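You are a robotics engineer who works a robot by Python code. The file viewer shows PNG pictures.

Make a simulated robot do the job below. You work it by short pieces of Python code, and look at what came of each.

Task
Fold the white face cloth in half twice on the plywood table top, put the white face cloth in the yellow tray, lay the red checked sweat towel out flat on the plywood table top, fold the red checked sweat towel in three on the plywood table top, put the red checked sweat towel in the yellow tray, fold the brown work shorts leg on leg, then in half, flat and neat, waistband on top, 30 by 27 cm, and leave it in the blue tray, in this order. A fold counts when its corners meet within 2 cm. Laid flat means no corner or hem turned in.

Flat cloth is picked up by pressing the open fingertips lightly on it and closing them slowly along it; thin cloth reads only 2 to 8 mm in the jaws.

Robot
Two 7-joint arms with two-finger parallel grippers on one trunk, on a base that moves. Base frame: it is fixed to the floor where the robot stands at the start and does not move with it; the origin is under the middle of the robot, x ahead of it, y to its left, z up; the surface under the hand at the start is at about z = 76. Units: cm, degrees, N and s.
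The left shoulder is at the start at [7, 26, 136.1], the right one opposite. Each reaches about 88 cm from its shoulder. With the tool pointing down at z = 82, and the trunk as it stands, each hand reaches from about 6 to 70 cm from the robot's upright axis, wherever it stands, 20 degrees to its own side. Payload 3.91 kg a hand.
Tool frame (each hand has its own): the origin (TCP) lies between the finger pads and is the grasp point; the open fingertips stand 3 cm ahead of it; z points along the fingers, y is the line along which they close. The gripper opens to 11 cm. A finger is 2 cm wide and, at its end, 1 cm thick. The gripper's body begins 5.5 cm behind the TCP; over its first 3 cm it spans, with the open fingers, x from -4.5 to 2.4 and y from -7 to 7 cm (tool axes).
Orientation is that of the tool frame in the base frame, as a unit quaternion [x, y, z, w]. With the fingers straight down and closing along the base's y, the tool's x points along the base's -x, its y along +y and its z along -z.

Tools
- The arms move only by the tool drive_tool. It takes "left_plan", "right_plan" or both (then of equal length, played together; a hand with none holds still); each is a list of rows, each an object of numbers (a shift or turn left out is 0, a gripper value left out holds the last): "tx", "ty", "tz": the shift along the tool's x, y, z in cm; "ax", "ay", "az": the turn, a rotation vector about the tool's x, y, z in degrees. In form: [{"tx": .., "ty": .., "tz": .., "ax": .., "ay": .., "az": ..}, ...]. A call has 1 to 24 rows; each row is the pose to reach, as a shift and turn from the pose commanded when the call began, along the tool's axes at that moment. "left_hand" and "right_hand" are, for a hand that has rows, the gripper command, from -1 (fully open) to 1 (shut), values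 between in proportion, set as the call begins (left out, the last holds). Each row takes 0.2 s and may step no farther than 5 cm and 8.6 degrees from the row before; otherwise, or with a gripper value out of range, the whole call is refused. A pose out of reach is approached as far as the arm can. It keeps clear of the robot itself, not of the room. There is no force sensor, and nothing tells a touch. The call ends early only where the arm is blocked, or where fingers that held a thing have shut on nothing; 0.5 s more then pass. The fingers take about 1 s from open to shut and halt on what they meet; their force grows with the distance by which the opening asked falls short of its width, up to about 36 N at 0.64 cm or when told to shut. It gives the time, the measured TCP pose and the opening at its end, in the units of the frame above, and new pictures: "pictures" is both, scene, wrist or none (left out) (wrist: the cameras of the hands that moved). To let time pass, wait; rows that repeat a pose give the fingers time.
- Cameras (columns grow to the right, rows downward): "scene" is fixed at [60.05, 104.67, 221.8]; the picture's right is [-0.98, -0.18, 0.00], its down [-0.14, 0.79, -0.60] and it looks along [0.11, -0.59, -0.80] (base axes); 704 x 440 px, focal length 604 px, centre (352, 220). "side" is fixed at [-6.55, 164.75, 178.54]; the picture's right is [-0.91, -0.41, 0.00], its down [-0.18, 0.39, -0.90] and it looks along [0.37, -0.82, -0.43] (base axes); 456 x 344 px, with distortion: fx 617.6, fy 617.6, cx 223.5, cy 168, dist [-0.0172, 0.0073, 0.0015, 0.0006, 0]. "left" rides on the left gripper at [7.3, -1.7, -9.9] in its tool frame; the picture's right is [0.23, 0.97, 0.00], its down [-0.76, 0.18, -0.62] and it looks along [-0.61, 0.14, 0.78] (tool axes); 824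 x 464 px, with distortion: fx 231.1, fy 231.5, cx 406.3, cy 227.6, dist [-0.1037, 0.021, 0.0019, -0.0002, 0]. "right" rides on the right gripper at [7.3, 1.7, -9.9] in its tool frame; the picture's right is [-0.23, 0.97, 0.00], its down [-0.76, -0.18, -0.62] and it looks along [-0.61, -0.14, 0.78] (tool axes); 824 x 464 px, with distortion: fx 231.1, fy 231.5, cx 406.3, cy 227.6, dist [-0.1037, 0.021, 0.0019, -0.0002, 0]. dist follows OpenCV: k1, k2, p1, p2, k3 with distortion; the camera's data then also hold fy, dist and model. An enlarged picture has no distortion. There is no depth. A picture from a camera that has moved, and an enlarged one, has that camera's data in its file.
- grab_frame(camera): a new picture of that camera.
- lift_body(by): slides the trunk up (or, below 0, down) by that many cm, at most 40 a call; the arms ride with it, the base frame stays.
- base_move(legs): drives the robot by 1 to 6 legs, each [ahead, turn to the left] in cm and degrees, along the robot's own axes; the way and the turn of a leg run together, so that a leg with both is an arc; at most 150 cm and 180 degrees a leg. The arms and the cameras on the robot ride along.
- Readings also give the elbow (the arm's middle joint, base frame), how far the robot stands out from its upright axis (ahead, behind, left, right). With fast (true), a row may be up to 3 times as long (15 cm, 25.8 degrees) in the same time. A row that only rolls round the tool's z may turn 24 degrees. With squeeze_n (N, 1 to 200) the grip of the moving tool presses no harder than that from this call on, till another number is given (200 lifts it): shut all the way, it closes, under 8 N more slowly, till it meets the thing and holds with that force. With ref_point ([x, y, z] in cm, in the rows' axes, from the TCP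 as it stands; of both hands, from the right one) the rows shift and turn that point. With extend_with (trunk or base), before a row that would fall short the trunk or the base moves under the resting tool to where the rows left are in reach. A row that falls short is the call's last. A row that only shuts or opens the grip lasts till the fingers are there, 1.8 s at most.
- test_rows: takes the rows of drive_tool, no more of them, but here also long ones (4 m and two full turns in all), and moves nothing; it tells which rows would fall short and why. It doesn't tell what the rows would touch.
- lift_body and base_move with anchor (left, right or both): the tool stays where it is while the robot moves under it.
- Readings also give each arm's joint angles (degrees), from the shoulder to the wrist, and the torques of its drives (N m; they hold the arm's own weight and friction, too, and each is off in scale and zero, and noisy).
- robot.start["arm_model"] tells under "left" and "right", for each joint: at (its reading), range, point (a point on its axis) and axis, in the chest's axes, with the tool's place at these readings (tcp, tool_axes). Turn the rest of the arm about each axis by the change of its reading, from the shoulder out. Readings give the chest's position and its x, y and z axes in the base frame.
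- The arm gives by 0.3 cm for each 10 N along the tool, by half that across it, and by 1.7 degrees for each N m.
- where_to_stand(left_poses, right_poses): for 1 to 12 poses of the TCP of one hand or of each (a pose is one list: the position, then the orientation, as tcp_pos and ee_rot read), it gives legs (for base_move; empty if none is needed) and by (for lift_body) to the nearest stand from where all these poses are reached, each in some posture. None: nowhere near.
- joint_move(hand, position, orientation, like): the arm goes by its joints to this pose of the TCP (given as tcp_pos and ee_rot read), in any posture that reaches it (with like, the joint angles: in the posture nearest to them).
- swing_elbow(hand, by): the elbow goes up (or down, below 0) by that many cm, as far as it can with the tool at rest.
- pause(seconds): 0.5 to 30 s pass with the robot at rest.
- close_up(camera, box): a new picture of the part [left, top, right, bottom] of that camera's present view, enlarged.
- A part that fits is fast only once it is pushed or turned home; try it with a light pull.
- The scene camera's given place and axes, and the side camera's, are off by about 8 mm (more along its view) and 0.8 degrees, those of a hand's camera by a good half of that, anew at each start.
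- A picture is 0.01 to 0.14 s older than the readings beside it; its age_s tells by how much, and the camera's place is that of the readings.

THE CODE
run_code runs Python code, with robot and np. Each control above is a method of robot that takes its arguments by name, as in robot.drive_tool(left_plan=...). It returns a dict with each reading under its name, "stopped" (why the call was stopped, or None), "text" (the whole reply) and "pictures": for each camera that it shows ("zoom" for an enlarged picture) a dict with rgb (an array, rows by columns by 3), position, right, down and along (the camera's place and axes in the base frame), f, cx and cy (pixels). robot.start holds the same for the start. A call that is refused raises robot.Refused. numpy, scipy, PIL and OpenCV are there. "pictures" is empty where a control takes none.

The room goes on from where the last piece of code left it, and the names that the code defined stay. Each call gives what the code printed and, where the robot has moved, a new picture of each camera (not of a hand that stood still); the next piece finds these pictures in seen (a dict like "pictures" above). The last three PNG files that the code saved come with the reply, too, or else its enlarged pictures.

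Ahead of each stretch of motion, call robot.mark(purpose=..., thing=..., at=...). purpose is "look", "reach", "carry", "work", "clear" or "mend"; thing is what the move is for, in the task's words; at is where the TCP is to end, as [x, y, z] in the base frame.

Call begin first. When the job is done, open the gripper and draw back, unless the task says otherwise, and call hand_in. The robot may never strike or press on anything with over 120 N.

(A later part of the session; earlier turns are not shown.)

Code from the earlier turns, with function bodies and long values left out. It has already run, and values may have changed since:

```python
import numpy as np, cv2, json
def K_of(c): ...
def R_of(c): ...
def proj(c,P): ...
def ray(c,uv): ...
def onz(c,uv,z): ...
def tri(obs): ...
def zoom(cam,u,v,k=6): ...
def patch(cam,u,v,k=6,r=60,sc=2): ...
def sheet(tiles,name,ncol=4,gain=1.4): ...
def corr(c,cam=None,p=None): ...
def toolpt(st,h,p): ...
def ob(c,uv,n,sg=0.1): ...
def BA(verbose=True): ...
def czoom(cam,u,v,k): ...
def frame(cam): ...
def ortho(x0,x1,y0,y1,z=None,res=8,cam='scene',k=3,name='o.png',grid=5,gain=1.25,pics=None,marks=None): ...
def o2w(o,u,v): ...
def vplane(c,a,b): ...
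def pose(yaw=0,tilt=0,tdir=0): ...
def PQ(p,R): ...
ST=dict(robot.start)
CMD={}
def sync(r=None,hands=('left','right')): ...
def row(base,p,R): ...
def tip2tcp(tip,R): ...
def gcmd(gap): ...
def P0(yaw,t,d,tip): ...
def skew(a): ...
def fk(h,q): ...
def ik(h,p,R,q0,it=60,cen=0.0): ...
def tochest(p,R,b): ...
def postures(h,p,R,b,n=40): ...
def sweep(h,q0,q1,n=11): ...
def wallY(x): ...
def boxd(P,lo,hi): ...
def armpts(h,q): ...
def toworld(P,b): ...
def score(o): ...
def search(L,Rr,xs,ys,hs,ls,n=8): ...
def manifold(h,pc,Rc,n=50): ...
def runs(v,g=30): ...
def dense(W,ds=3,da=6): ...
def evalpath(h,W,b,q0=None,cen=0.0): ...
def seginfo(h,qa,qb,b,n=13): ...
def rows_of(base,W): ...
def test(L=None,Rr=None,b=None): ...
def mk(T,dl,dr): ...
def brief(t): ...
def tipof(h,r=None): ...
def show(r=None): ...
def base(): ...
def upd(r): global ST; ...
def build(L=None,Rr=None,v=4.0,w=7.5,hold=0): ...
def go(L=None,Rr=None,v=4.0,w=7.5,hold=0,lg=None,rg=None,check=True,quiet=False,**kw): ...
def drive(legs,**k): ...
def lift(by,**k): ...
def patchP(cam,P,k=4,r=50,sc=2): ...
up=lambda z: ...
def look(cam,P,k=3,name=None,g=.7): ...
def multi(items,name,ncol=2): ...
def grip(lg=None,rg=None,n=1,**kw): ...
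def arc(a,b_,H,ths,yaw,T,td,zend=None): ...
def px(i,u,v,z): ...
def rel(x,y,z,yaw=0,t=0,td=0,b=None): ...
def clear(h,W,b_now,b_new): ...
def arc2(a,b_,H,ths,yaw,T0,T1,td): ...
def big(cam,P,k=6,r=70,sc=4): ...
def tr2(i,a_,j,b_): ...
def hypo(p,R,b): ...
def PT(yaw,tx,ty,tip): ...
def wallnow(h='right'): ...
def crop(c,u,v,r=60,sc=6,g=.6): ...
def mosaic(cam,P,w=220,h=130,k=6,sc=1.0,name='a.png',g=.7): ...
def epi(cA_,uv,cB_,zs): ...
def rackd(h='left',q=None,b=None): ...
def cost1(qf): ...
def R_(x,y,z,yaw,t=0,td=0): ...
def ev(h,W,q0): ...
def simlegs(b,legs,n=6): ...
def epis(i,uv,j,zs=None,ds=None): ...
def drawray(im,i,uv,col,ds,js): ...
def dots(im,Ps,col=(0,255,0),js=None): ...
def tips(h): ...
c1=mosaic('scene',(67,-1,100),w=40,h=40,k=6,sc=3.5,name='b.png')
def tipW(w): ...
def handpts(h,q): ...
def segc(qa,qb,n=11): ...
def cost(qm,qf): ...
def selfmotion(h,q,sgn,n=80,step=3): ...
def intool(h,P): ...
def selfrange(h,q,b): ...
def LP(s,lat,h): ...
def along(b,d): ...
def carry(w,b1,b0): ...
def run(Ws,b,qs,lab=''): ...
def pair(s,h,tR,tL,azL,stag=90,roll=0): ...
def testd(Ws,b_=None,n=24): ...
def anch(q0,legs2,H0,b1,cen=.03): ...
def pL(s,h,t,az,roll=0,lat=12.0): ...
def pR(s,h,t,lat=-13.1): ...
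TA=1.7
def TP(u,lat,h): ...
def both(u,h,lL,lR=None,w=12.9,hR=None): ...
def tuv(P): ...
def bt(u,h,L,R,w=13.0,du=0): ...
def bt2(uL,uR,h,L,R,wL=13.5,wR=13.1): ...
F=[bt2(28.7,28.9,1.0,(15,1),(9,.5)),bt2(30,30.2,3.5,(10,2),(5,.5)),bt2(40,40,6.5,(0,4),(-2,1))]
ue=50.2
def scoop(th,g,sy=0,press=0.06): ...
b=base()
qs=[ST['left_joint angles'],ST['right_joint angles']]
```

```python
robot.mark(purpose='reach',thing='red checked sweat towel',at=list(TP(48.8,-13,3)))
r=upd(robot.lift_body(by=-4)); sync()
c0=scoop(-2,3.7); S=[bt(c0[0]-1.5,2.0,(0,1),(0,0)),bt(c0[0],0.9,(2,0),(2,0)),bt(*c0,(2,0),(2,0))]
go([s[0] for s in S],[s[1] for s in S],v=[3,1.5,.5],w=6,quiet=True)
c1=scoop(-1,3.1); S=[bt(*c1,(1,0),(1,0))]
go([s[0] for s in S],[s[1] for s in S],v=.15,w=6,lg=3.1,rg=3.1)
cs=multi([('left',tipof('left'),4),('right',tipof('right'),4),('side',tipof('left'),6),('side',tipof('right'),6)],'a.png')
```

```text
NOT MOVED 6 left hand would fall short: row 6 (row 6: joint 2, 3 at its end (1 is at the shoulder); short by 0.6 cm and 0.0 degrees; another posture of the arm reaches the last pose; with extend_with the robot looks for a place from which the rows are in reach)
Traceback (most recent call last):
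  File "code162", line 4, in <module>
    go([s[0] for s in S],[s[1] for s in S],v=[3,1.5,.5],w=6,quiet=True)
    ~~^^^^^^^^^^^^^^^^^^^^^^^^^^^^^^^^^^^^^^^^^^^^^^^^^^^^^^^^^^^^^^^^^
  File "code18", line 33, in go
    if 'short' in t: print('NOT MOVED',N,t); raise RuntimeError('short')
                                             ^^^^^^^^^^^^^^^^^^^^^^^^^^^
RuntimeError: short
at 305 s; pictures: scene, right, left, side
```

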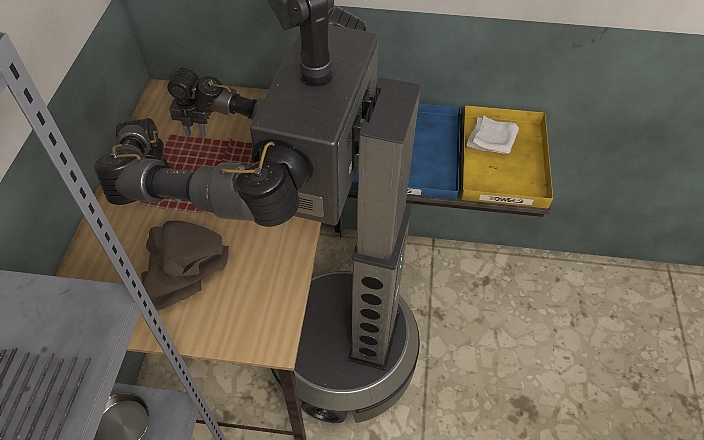

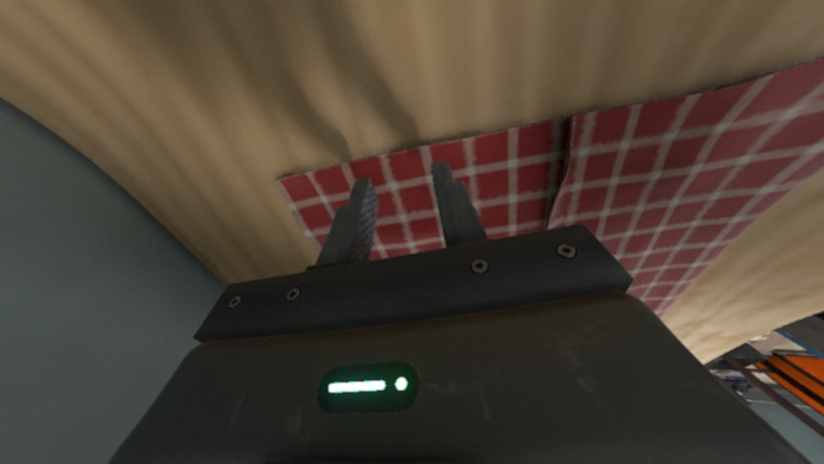

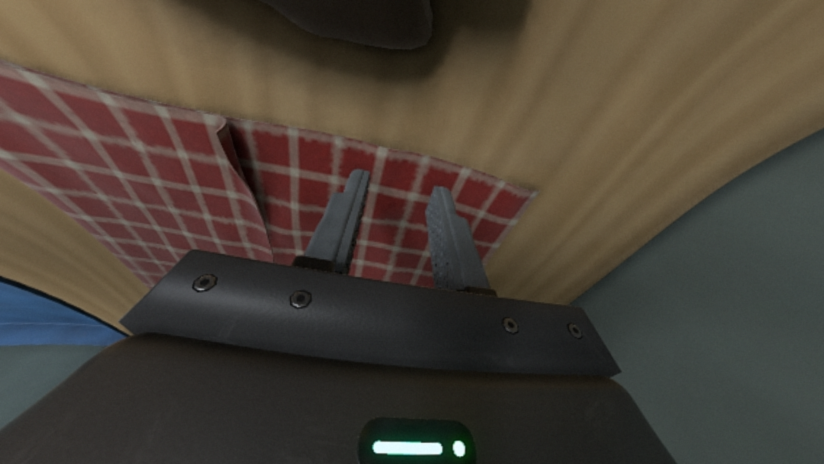

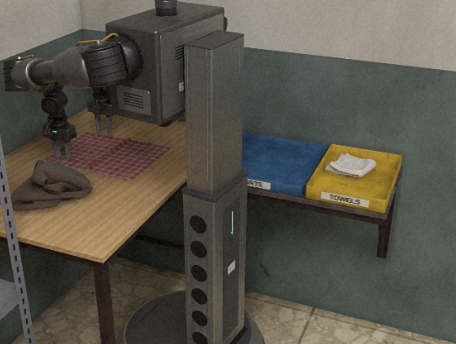

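```python
drive([[4,0]])
S=[bt(c0[0]-1.2,1.8,(0,1),(0,0)),bt(c0[0],0.9,(2,0),(2,0)),bt(*c0,(2,0),(2,0))]
go([s[0] for s in S],[s[1] for s in S],v=[2.5,1.5,.5],w=6,quiet=True)
c1=scoop(-1,3.1); S=[bt(*c1,(1,0),(1,0))]
go([s[0] for s in S],[s[1] for s in S],v=.15,w=6,lg=3.1,rg=3.1)
cs=multi([('left',tipof('left'),4),('right',tipof('right'),4),('side',tipof('left'),6),('side',tipof('right'),6)],'a.png')
```

```text
l tip [133.41   4.82  82.55] err [0. 0. 0.] [0. 0. 0.] gap 3.7 q [  76    0 -108   69  -65   -6   77] el [127.0, 27.6, 120.9]
r tip [134.19 -21.81  82.55] err [0. 0. 0.] [0. 0. 0.] gap 3.7 q [  23    0   -2   86    0 -107  -96] el [103.3, -19.1, 97.5]
t 306.2 base (81.3, 9.4, -5.9, -5.0) stopped None
l tip [138.04   5.01  80.12] err [ 0.05 -0.    0.05] [ 0.3 -0.  -0.1] gap 3.09 q [  74  -11 -114   40  -65    6   63] el [124.6, 21.1, 119.6]
r tip [138.83 -21.01  80.12] err [ 0.08 -0.01  0.05] [ 0.1  0.2 -0.1] gap 3.11 q [  32   -1   -1   66    0 -100  -95] el [108.3, -18.8, 100.7]
t 308.7 base (81.4, 9.5, -5.9, -5.0) stopped None
at 309 s; pictures: scene, right, left, side, a.png
```

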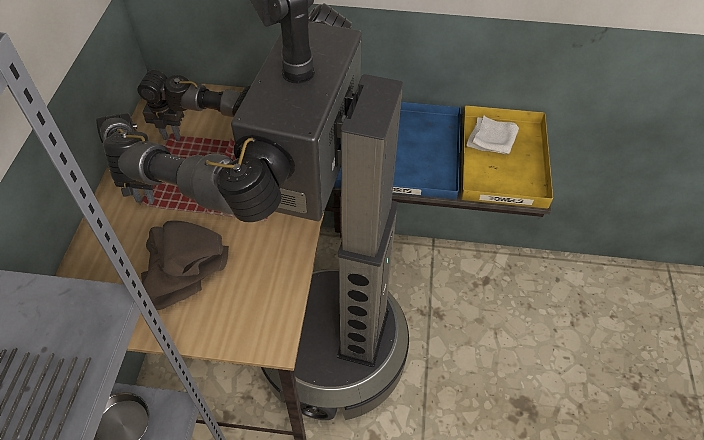

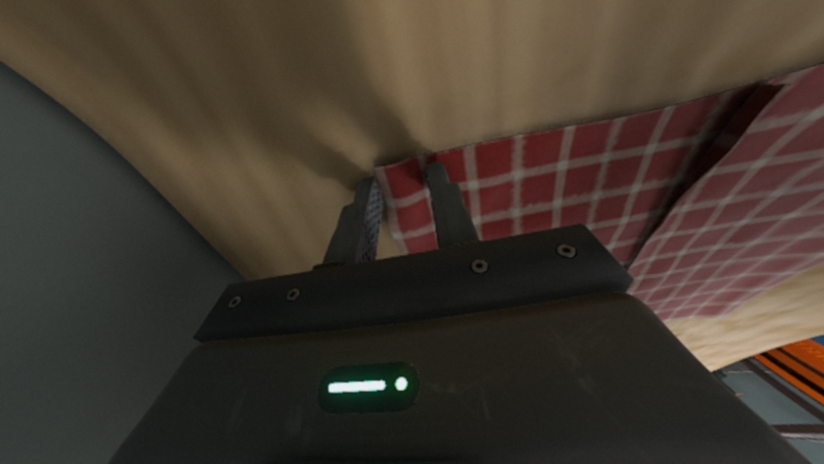

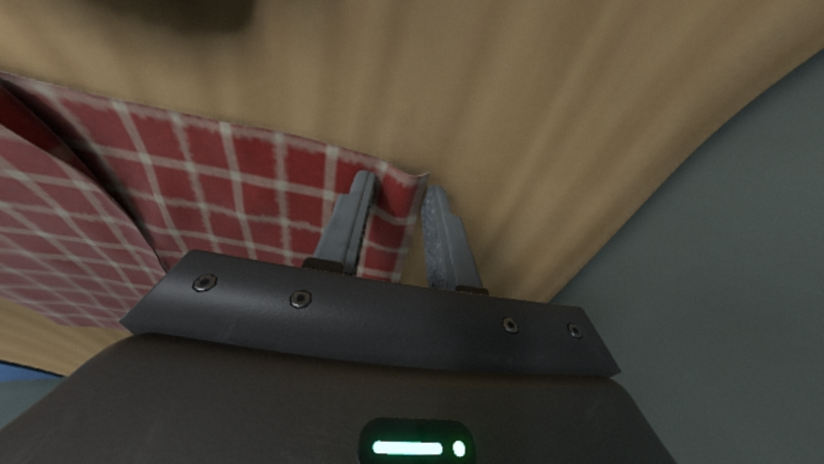

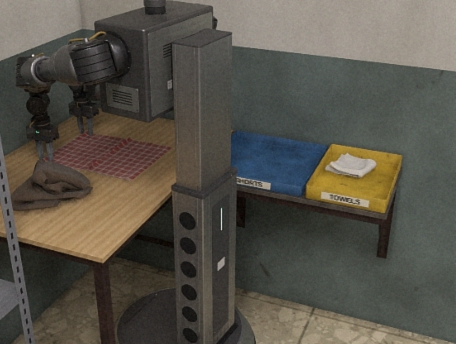

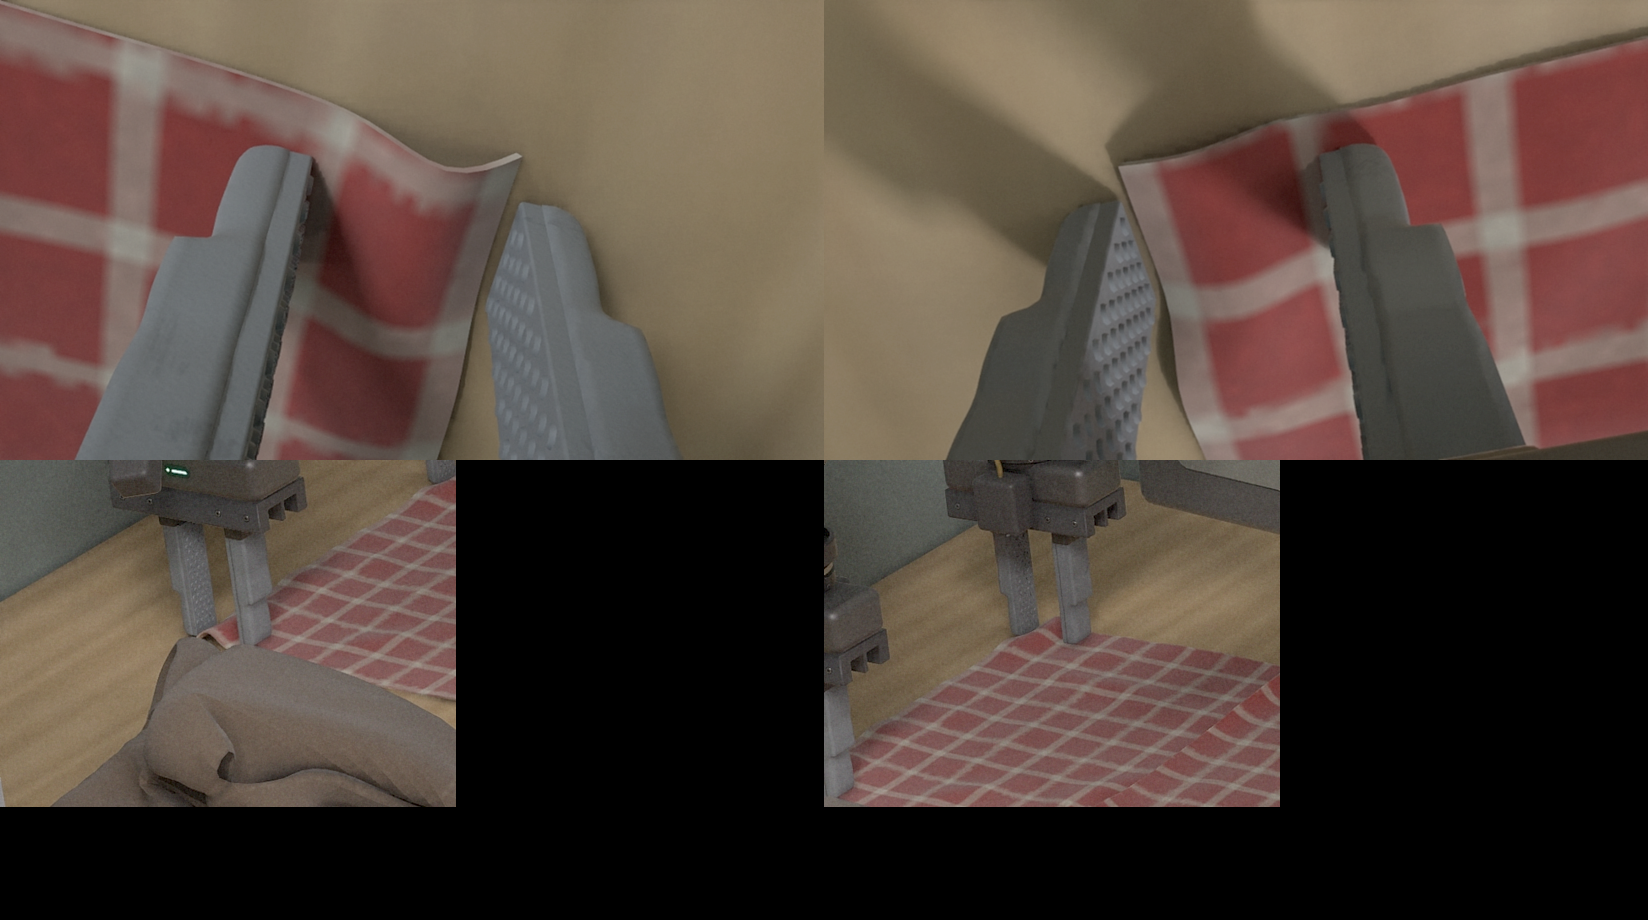

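```python
S=[bt(*scoop(th,3.1),(-th,0),(-th,0)) for th in (10,20,32,45)]
robot.mark(purpose='work',thing='red checked sweat towel',at=list(S[-1][1][0]))
go([s[0] for s in S],[s[1] for s in S],v=2,w=5)
cs=multi([('left',tipof('left'),4),('right',tipof('right'),4),('side',tipof('left'),6),('side',tipof('right'),6)],'a.png')
```

```text
l tip [137.62   4.94  81.96] err [-0.13 -0.04  0.25] [-0.3 -0.1 -0.1] gap 3.04 q [  71   -7 -121   80  -62  -58   98] el [124.9, 24.1, 117.6]
r tip [138.39 -21.05  81.97] err [-0.14 -0.04  0.25] [-0.2 -0.2 -0.1] gap 3.07 q [   6   -7   10   97   -9  -58 -100] el [92.9, -13.8, 94.0]
t 311.3 base (81.2, 9.5, -5.9, -5.0) stopped None
at 311 s; pictures: scene, right, left, side, a.png
```

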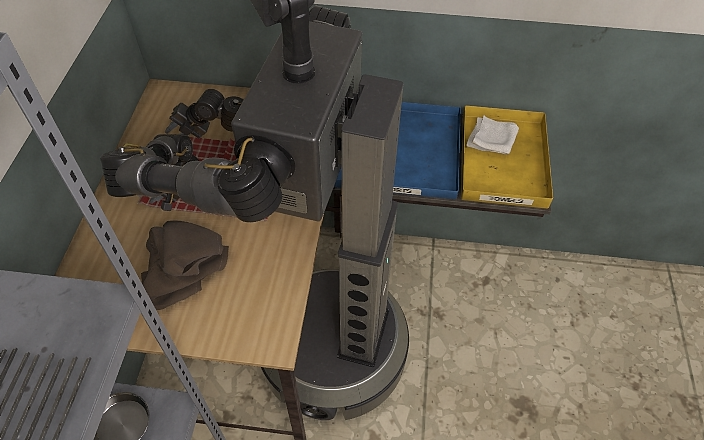

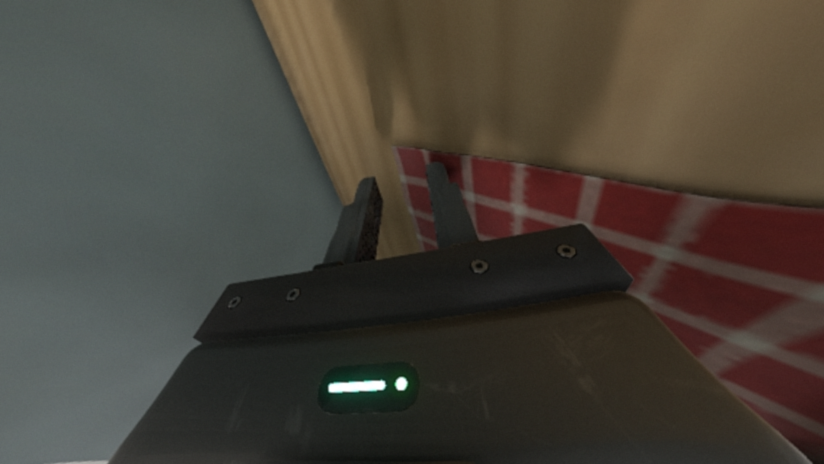

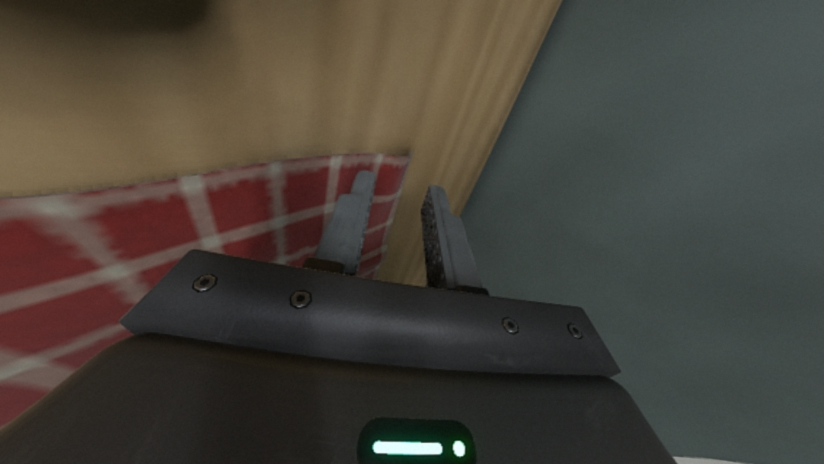

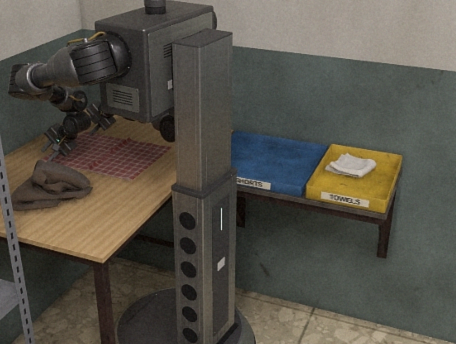

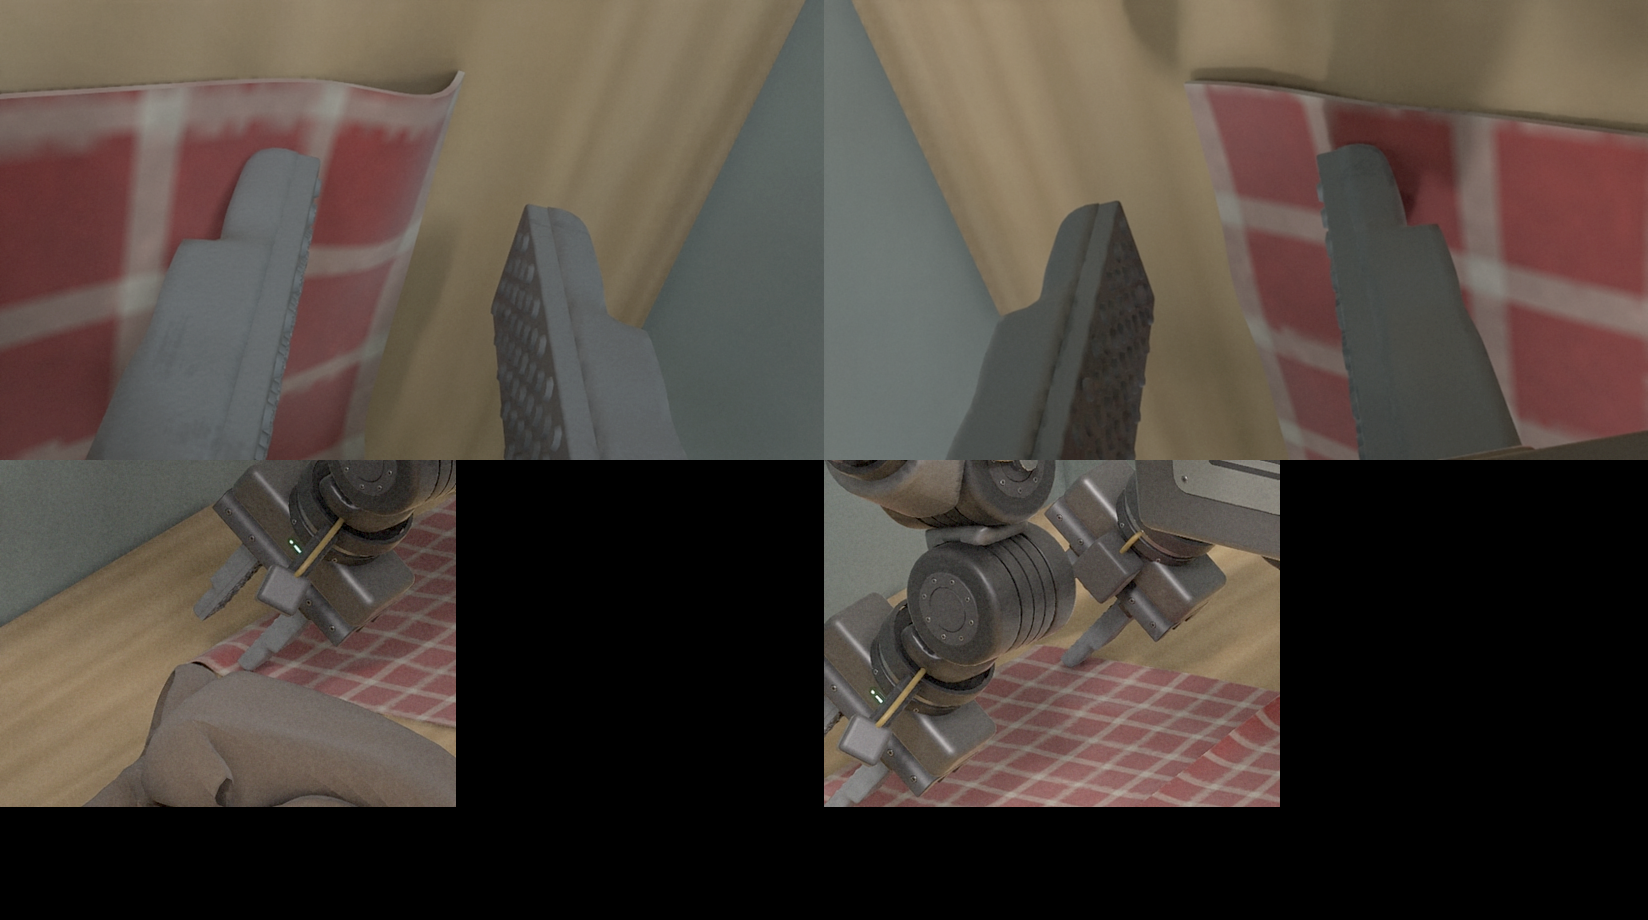

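```python
print(tuv(px(0,463,72,80.2)),tuv(px(0,415,235,80.3)),tuv(px(1,1186,85,80.3)),tuv(px(1,1222,215,80.3)))
def sc2(th):
    c=scoop(th,3.7,press=-0.12 if th>5 else 0.1); return c
S=[bt(*sc2(th),(-th,0),(-th,0)) for th in (32,20,8)]+[bt(48.8,-0.03,(2,0),(2,0))]
robot.mark(purpose='mend',thing='red checked sweat towel',at=list(S[-1][1][0]))
go([s[0] for s in S],[s[1] for s in S],v=2,w=7,lg=3.7,rg=3.7,quiet=True)
grip(lg=0,rg=0,squeeze_n=15)
cs=multi([('left',tipof('left'),4),('right',tipof('right'),4),('side',tipof('left'),6),('side',tipof('right'),6)],'a.png')
```

```text
[50.5  14.62  0.2 ] [50.28 11.37  0.3 ] [ 50.58 -14.73   0.3 ] [ 50.52 -12.13   0.3 ]
l tip [138.26   5.01  80.13] err [-0.02  0.02  0.16] [-0.2  0.3 -0.2] gap 0.27 q [  73  -12 -114   36  -66    8   60] el [124.2, 20.3, 119.3]
r tip [139.05 -20.96  80.13] err [-0.    0.04  0.16] [-0.2  0.3 -0.1] gap 0.27 q [  33   -1   -2   64   -1 -100  -95] el [109.0, -18.9, 101.1]
t 316.4 base (81.3, 9.5, -5.9, -5.1) stopped None
at 316 s; pictures: scene, right, left, side, a.png
```

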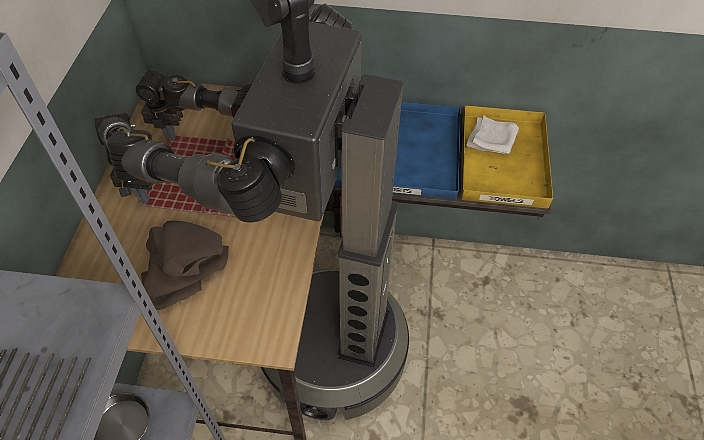

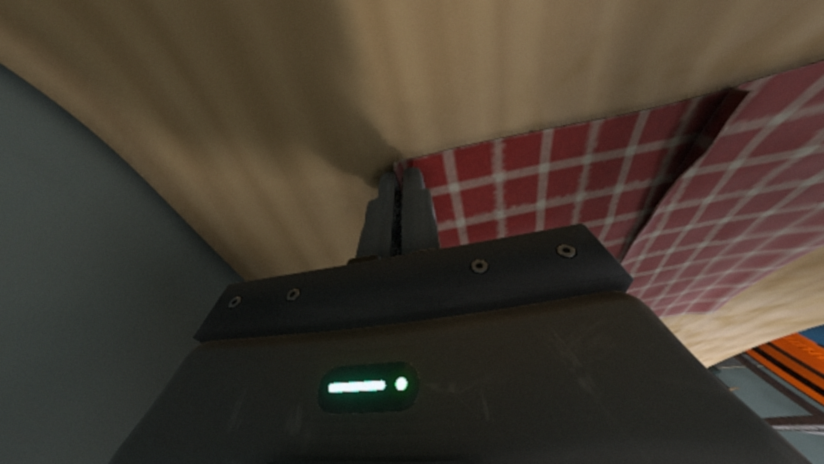

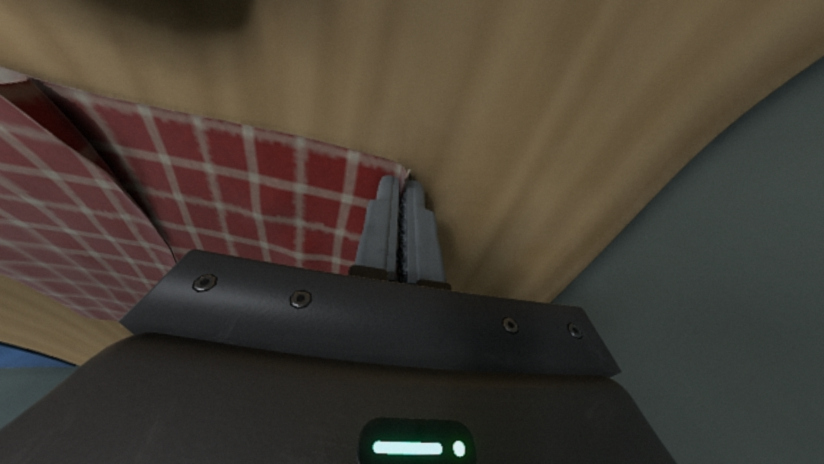

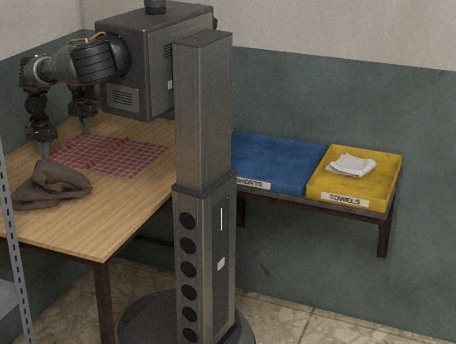

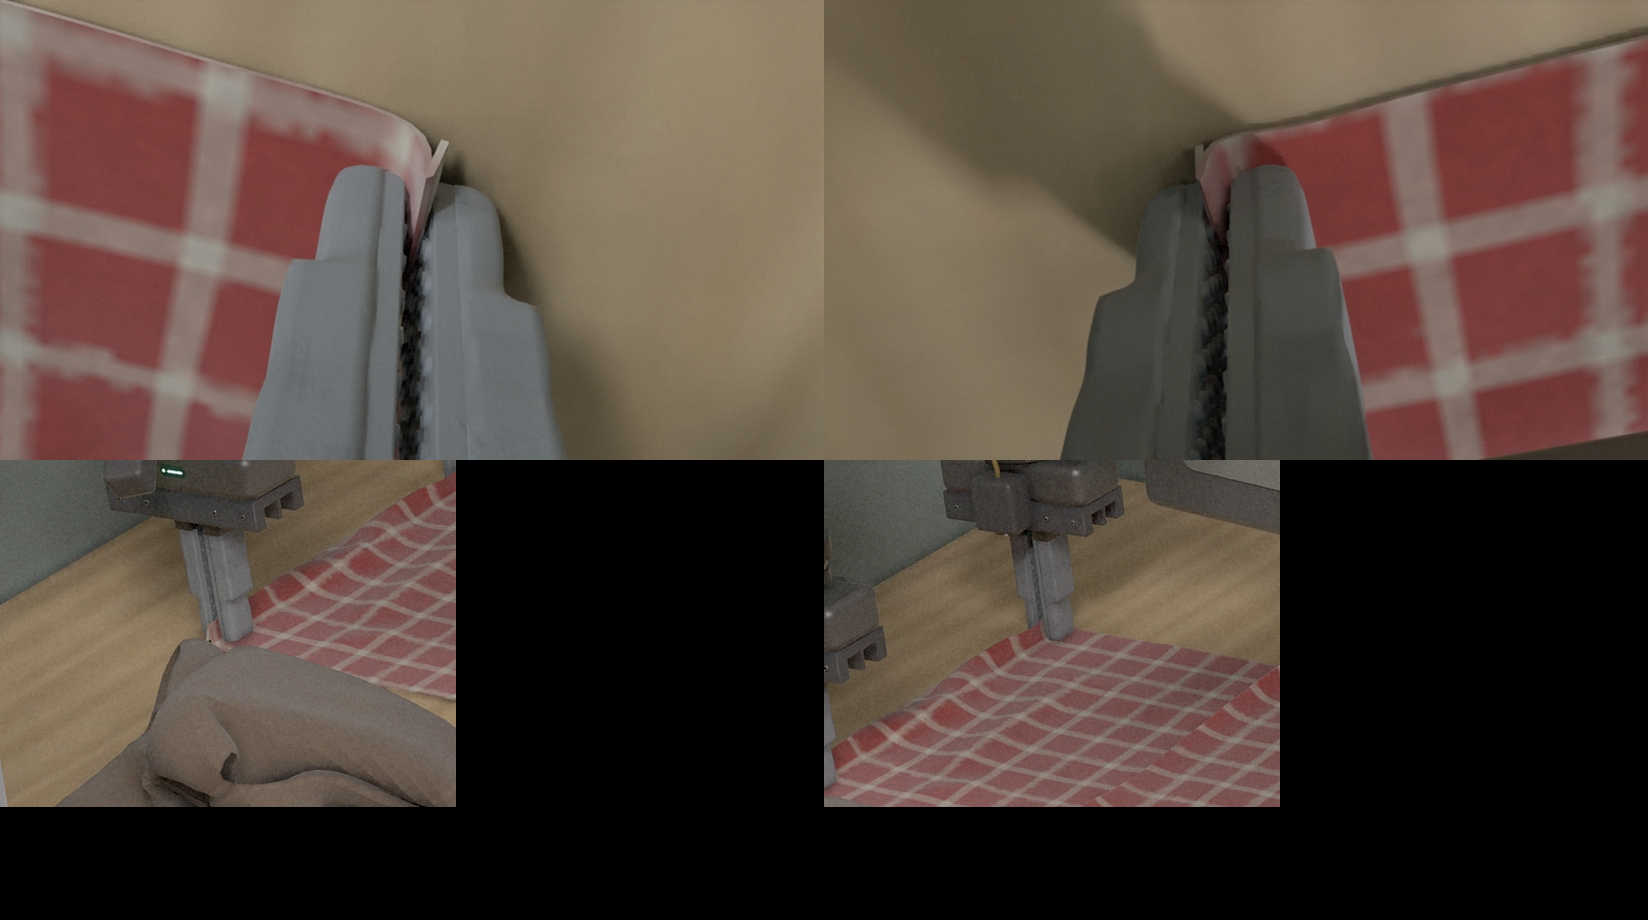

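```python
def bt3(u,h,L,R,dl=0,w=13.0): return (PT(270+TA,*L,TP(u,w+dl,h)),PT(90+TA,*R,TP(u,-w+dl,h)))
F1=[bt3(47,3.5,(-3,4),(-8,3),-.2),bt3(44.5,8,(-6,9),(-18,7),-.6),bt3(41,12.8,(-8,12),(-28,10),-1.1)]
F2=[bt3(21.5,9,(-8,12),(-24,8),.4),bt3(18.5,5,(-8,12),(-18,6),.1)]
b=base(); q=run([(CMD['left'],CMD['right'])]+F1,b,[ST['left_joint angles'],ST['right_joint angles']])
b1=along(b,-17); q=run([tuple(carry(w,b,b1) for w in F1[-1])]+F2+[bt3(15.5,1.6,(-8,10),(-12,4))],b1,q)
robot.mark(purpose='work',thing='red checked sweat towel',at=list(TP(15.5,-13,4.6)))
go([f[0] for f in F1],[f[1] for f in F1],v=2.0,w=6,quiet=True)
drive([[-17,0]])
go([f[0] for f in F2],[f[1] for f in F2],v=1.8,w=6)
cs=multi([('left',TP(22,14,1),1.5),('right',TP(22,-14,1),1.5),('side',TP(22,5,2),5),('scene',TP(22,0,2),4)],'a.png')
```

```text
l (0.0, 10, 54, 16) [  83    7 -100   97  -69  -17   95] el [128.  33. 126.] rack 18.6
 r (0.0, 13, 27, 11) [  12   11  -12  120   -1 -102  -83] el [ 95. -25.  95.] rack 
 l (0.0, 16, 57, 18) [  70    1 -108   96  -64  -31   99] el [109.  31. 117.] rack 17.7
 r (0.0, 13, 29, 13) [   0    4   -2  114    5 -102 -100] el [ 72. -18.  93.] rack 
l tip [113.7    5.62  92.57] err [0. 0. 0.] [0. 0. 0.] gap 0.27 q [ 82   8 -98  97 -70 -18  94] el [111.3, 34.8, 125.4]
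r tip [114.53 -20.4   92.58] err [0. 0. 0.] [0. 0. 0.] gap 0.27 q [  12   11  -14  120    1 -103  -84] el [78.6, -23.2, 95.3]
t 320.5 base (64.6, 11.2, -5.7, -5.0) stopped None
l tip [107.75   4.2   85.11] err [-0.27 -0.    0.1 ] [ 0.1 -0.3 -0.3] gap 0.27 q [  73    4 -103   98  -66  -29   96] el [109.6, 32.6, 119.2]
r tip [108.53 -21.77  85.12] err [-0.25  0.03  0.11] [-0.2 -0.1  0.1] gap 0.27 q [   3    7   -5  117    4 -101  -95] el [73.1, -19.9, 93.7]
t 322.7 base (64.2, 11.2, -5.7, -5.0) stopped None
at 323 s; pictures: scene, right, left, side, a.png
```

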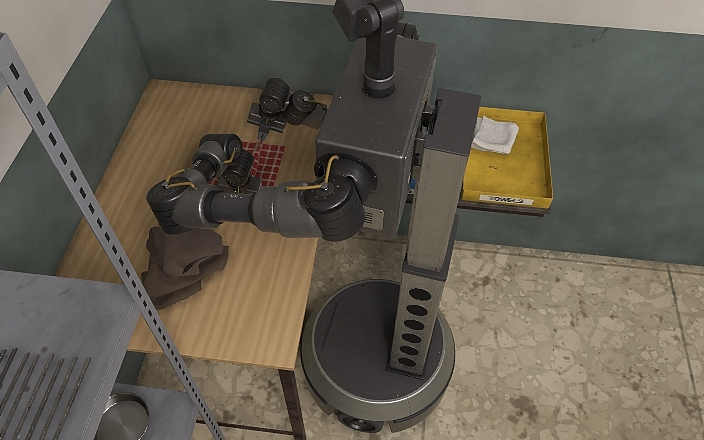

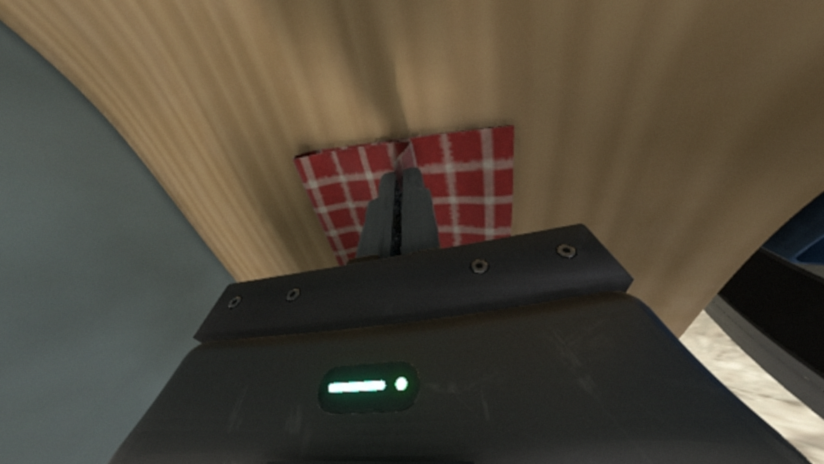

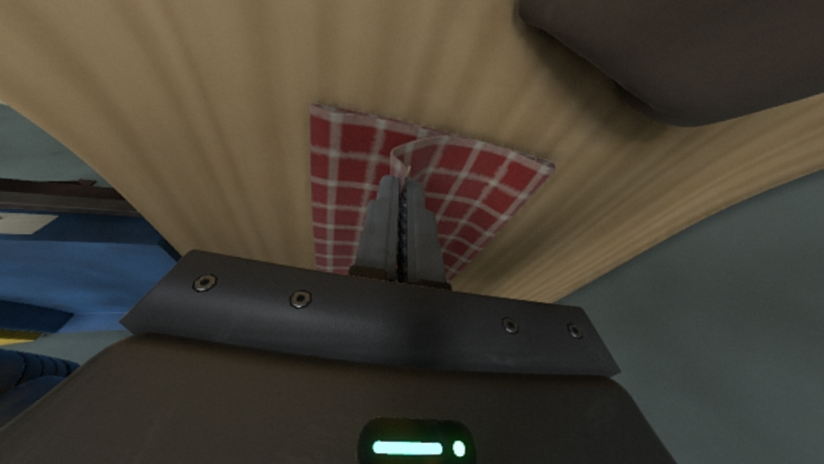

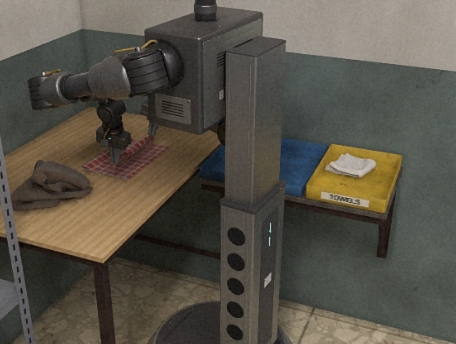

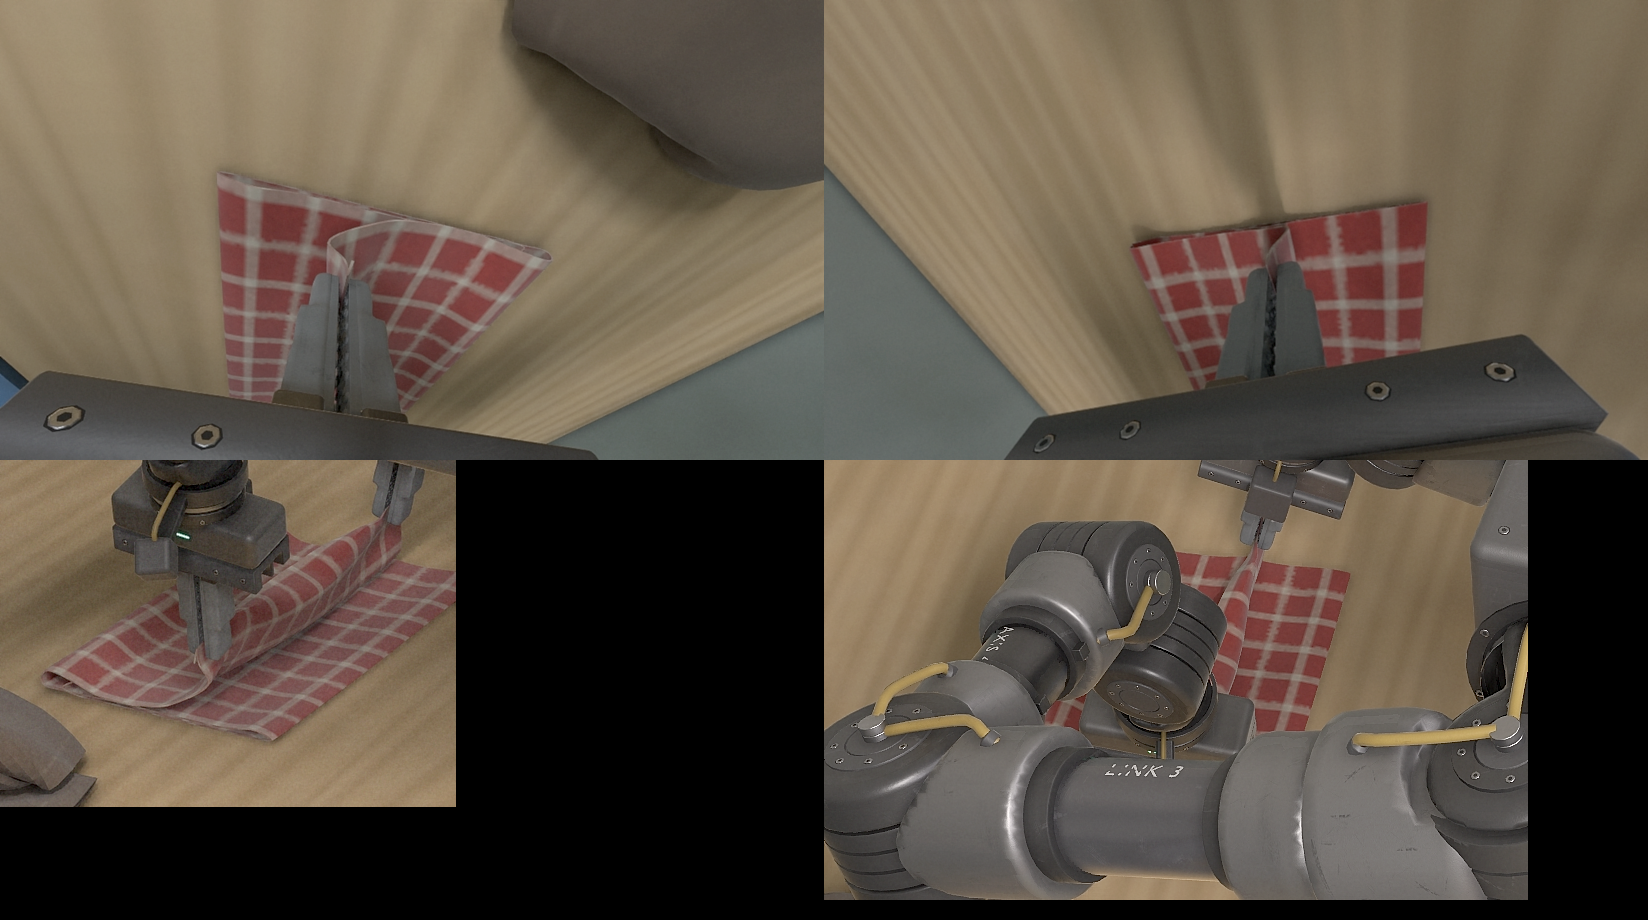

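```python
for i,uv in [(0,(218,174)),(1,(1427,203)),(0,(551,258)),(1,(1131,246))]:
    for z in (80.2,80.5):
        P=px(i,uv[0],uv[1],z); print(i,uv,z,np.round(P,2),np.round(tuv(P),2))
show()
print(tuv(tipof('left')),tuv(tipof('right')))
```

```text
0 (218, 174) 80.2 [101.68   6.21  80.2 ] [12.23 15.29  0.2 ]
0 (218, 174) 80.5 [101.74   6.35  80.5 ] [12.29 15.44  0.5 ]
1 (1427, 203) 80.2 [101.98 -23.7   80.2 ] [ 11.65 -14.61   0.2 ]
1 (1427, 203) 80.5 [102.   -23.76  80.5 ] [ 11.66 -14.67   0.5 ]
0 (551, 258) 80.2 [122.05   5.64  80.2 ] [32.58 14.12  0.2 ]
0 (551, 258) 80.5 [121.71   5.8   80.5 ] [32.24 14.29  0.5 ]
1 (1131, 246) 80.2 [121.84 -23.25  80.2 ] [ 31.51 -14.76   0.2 ]
1 (1131, 246) 80.5 [121.51 -23.32  80.5 ] [ 31.18 -14.82   0.5 ]
l tip [107.75   4.2   85.11] err [-0.27 -0.    0.1 ] [ 0.1 -0.3 -0.3] gap 0.27 q [  73    4 -103   98  -66  -29   96] el [109.6, 32.6, 119.2]
r tip [108.53 -21.77  85.12] err [-0.25  0.03  0.11] [-0.2 -0.1  0.1] gap 0.27 q [   3    7   -5  117    4 -101  -95] el [73.1, -19.9, 93.7]
t 322.7 base (64.2, 11.2, -5.7, -5.0) stopped None
[18.24 13.11  5.11] [ 18.25 -12.87   5.12]
at 323 s; pictures: none, as the robot has not moved
```

```python
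cs=multi([('left',TP(18,13,3),2.5),('right',TP(18,-13,3),2.5),('side',TP(22,0,3),5),('scene',TP(22,0,3),5)],'a.png')
```

```text
at 323 s; pictures: a.png
```

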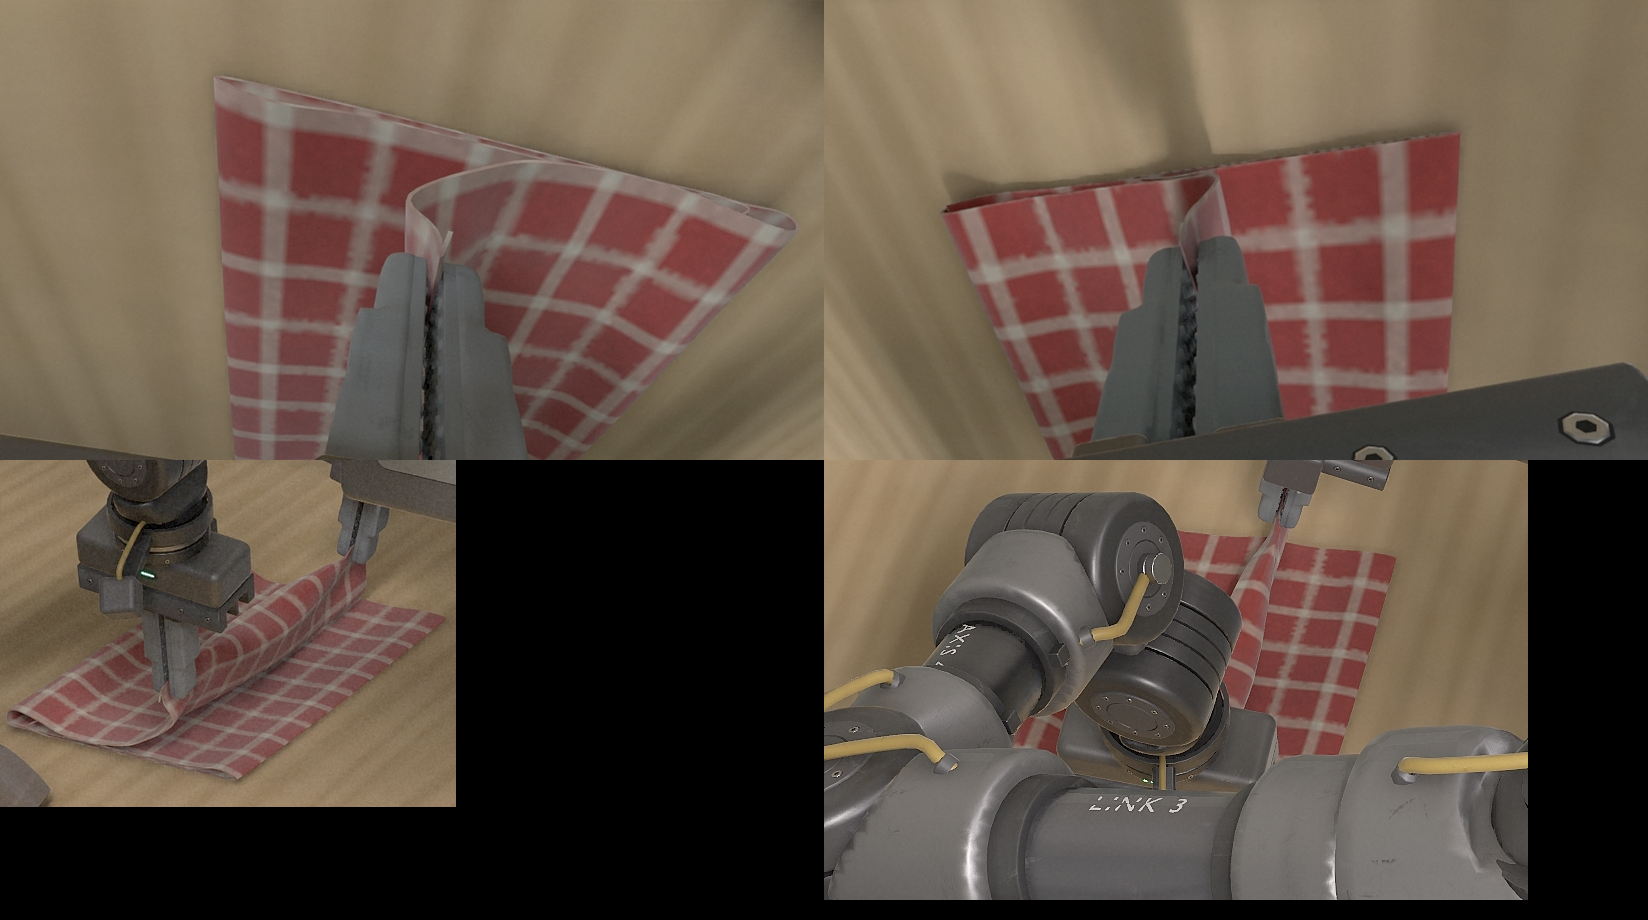

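```python
def bt4(uL,uR,h,L,R,dl=0,w=13.0): return (PT(270+TA,*L,TP(uL,w+dl,h)),PT(90+TA,*R,TP(uR,-w+dl,h)))
W1=bt4(16.3,15.9,3.6,(-6,10),(-10,4),0.2)
W2=bt4(15.0,14.5,1.7,(-8,10),(-12,4),0.3)
print(np.round(ST['left']['tcp_pos'],1) if 'left' in ST and isinstance(ST['left'],dict) else list(ST)[:20])
print(testd([W1,W2]))
```

```text
['stopped', 'text', 'time', 'left_tcp_pos', 'left_ee_rot', 'left_finger_gap', 'left_joint angles', 'left_joint torques', 'left_elbow', 'right_tcp_pos', 'right_ee_rot', 'right_finger_gap', 'right_joint angles', 'right_joint torques', 'right_elbow', "left joints allow a turn about the tool's z of", "right joints allow a turn about the tool's z of", 'trunk travel left (down, up)', 'robot x, y, heading', 'stands out']
every row is in reach
at 323 s; pictures: scene, side
```

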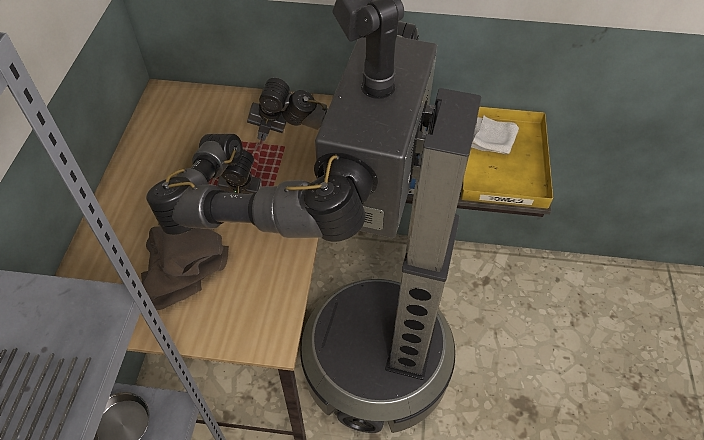

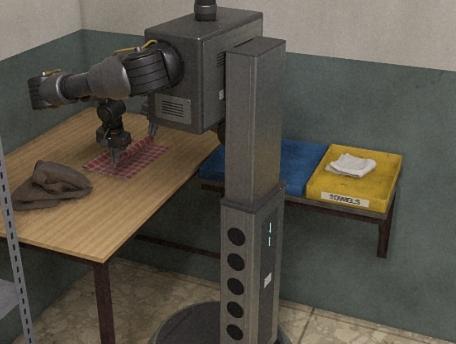

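```python
robot.mark(purpose='work',thing='red checked sweat towel',at=[float(x) for x in W2[1][0]])
r=go([W1[0],W2[0]],[W1[1],W2[1]],v=1.2,w=3)
cs=multi([('left',TP(19,13,1),2.2),('right',TP(19,-13,1),2.2),('side',TP(22,0,2),5),('scene',TP(22,-5,2),5)],'a.png')
```

```text
l tip [104.27   4.31  81.82] err [-0.25  0.01  0.11] [-0.1 -0.3  0. ] gap 0.27 q [  69    1 -107   98  -66  -33  100] el [108.5, 30.9, 116.9]
r tip [104.57 -21.64  81.81] err [-0.21  0.08  0.11] [-0.2 -0.1 -0. ] gap 0.27 q [  -1    4   -2  116    4 -102  -99] el [70.5, -18.4, 93.4]
t 324.5 base (64.3, 11.2, -5.7, -5.0) stopped None
at 325 s; pictures: scene, right, left, side, a.png
```

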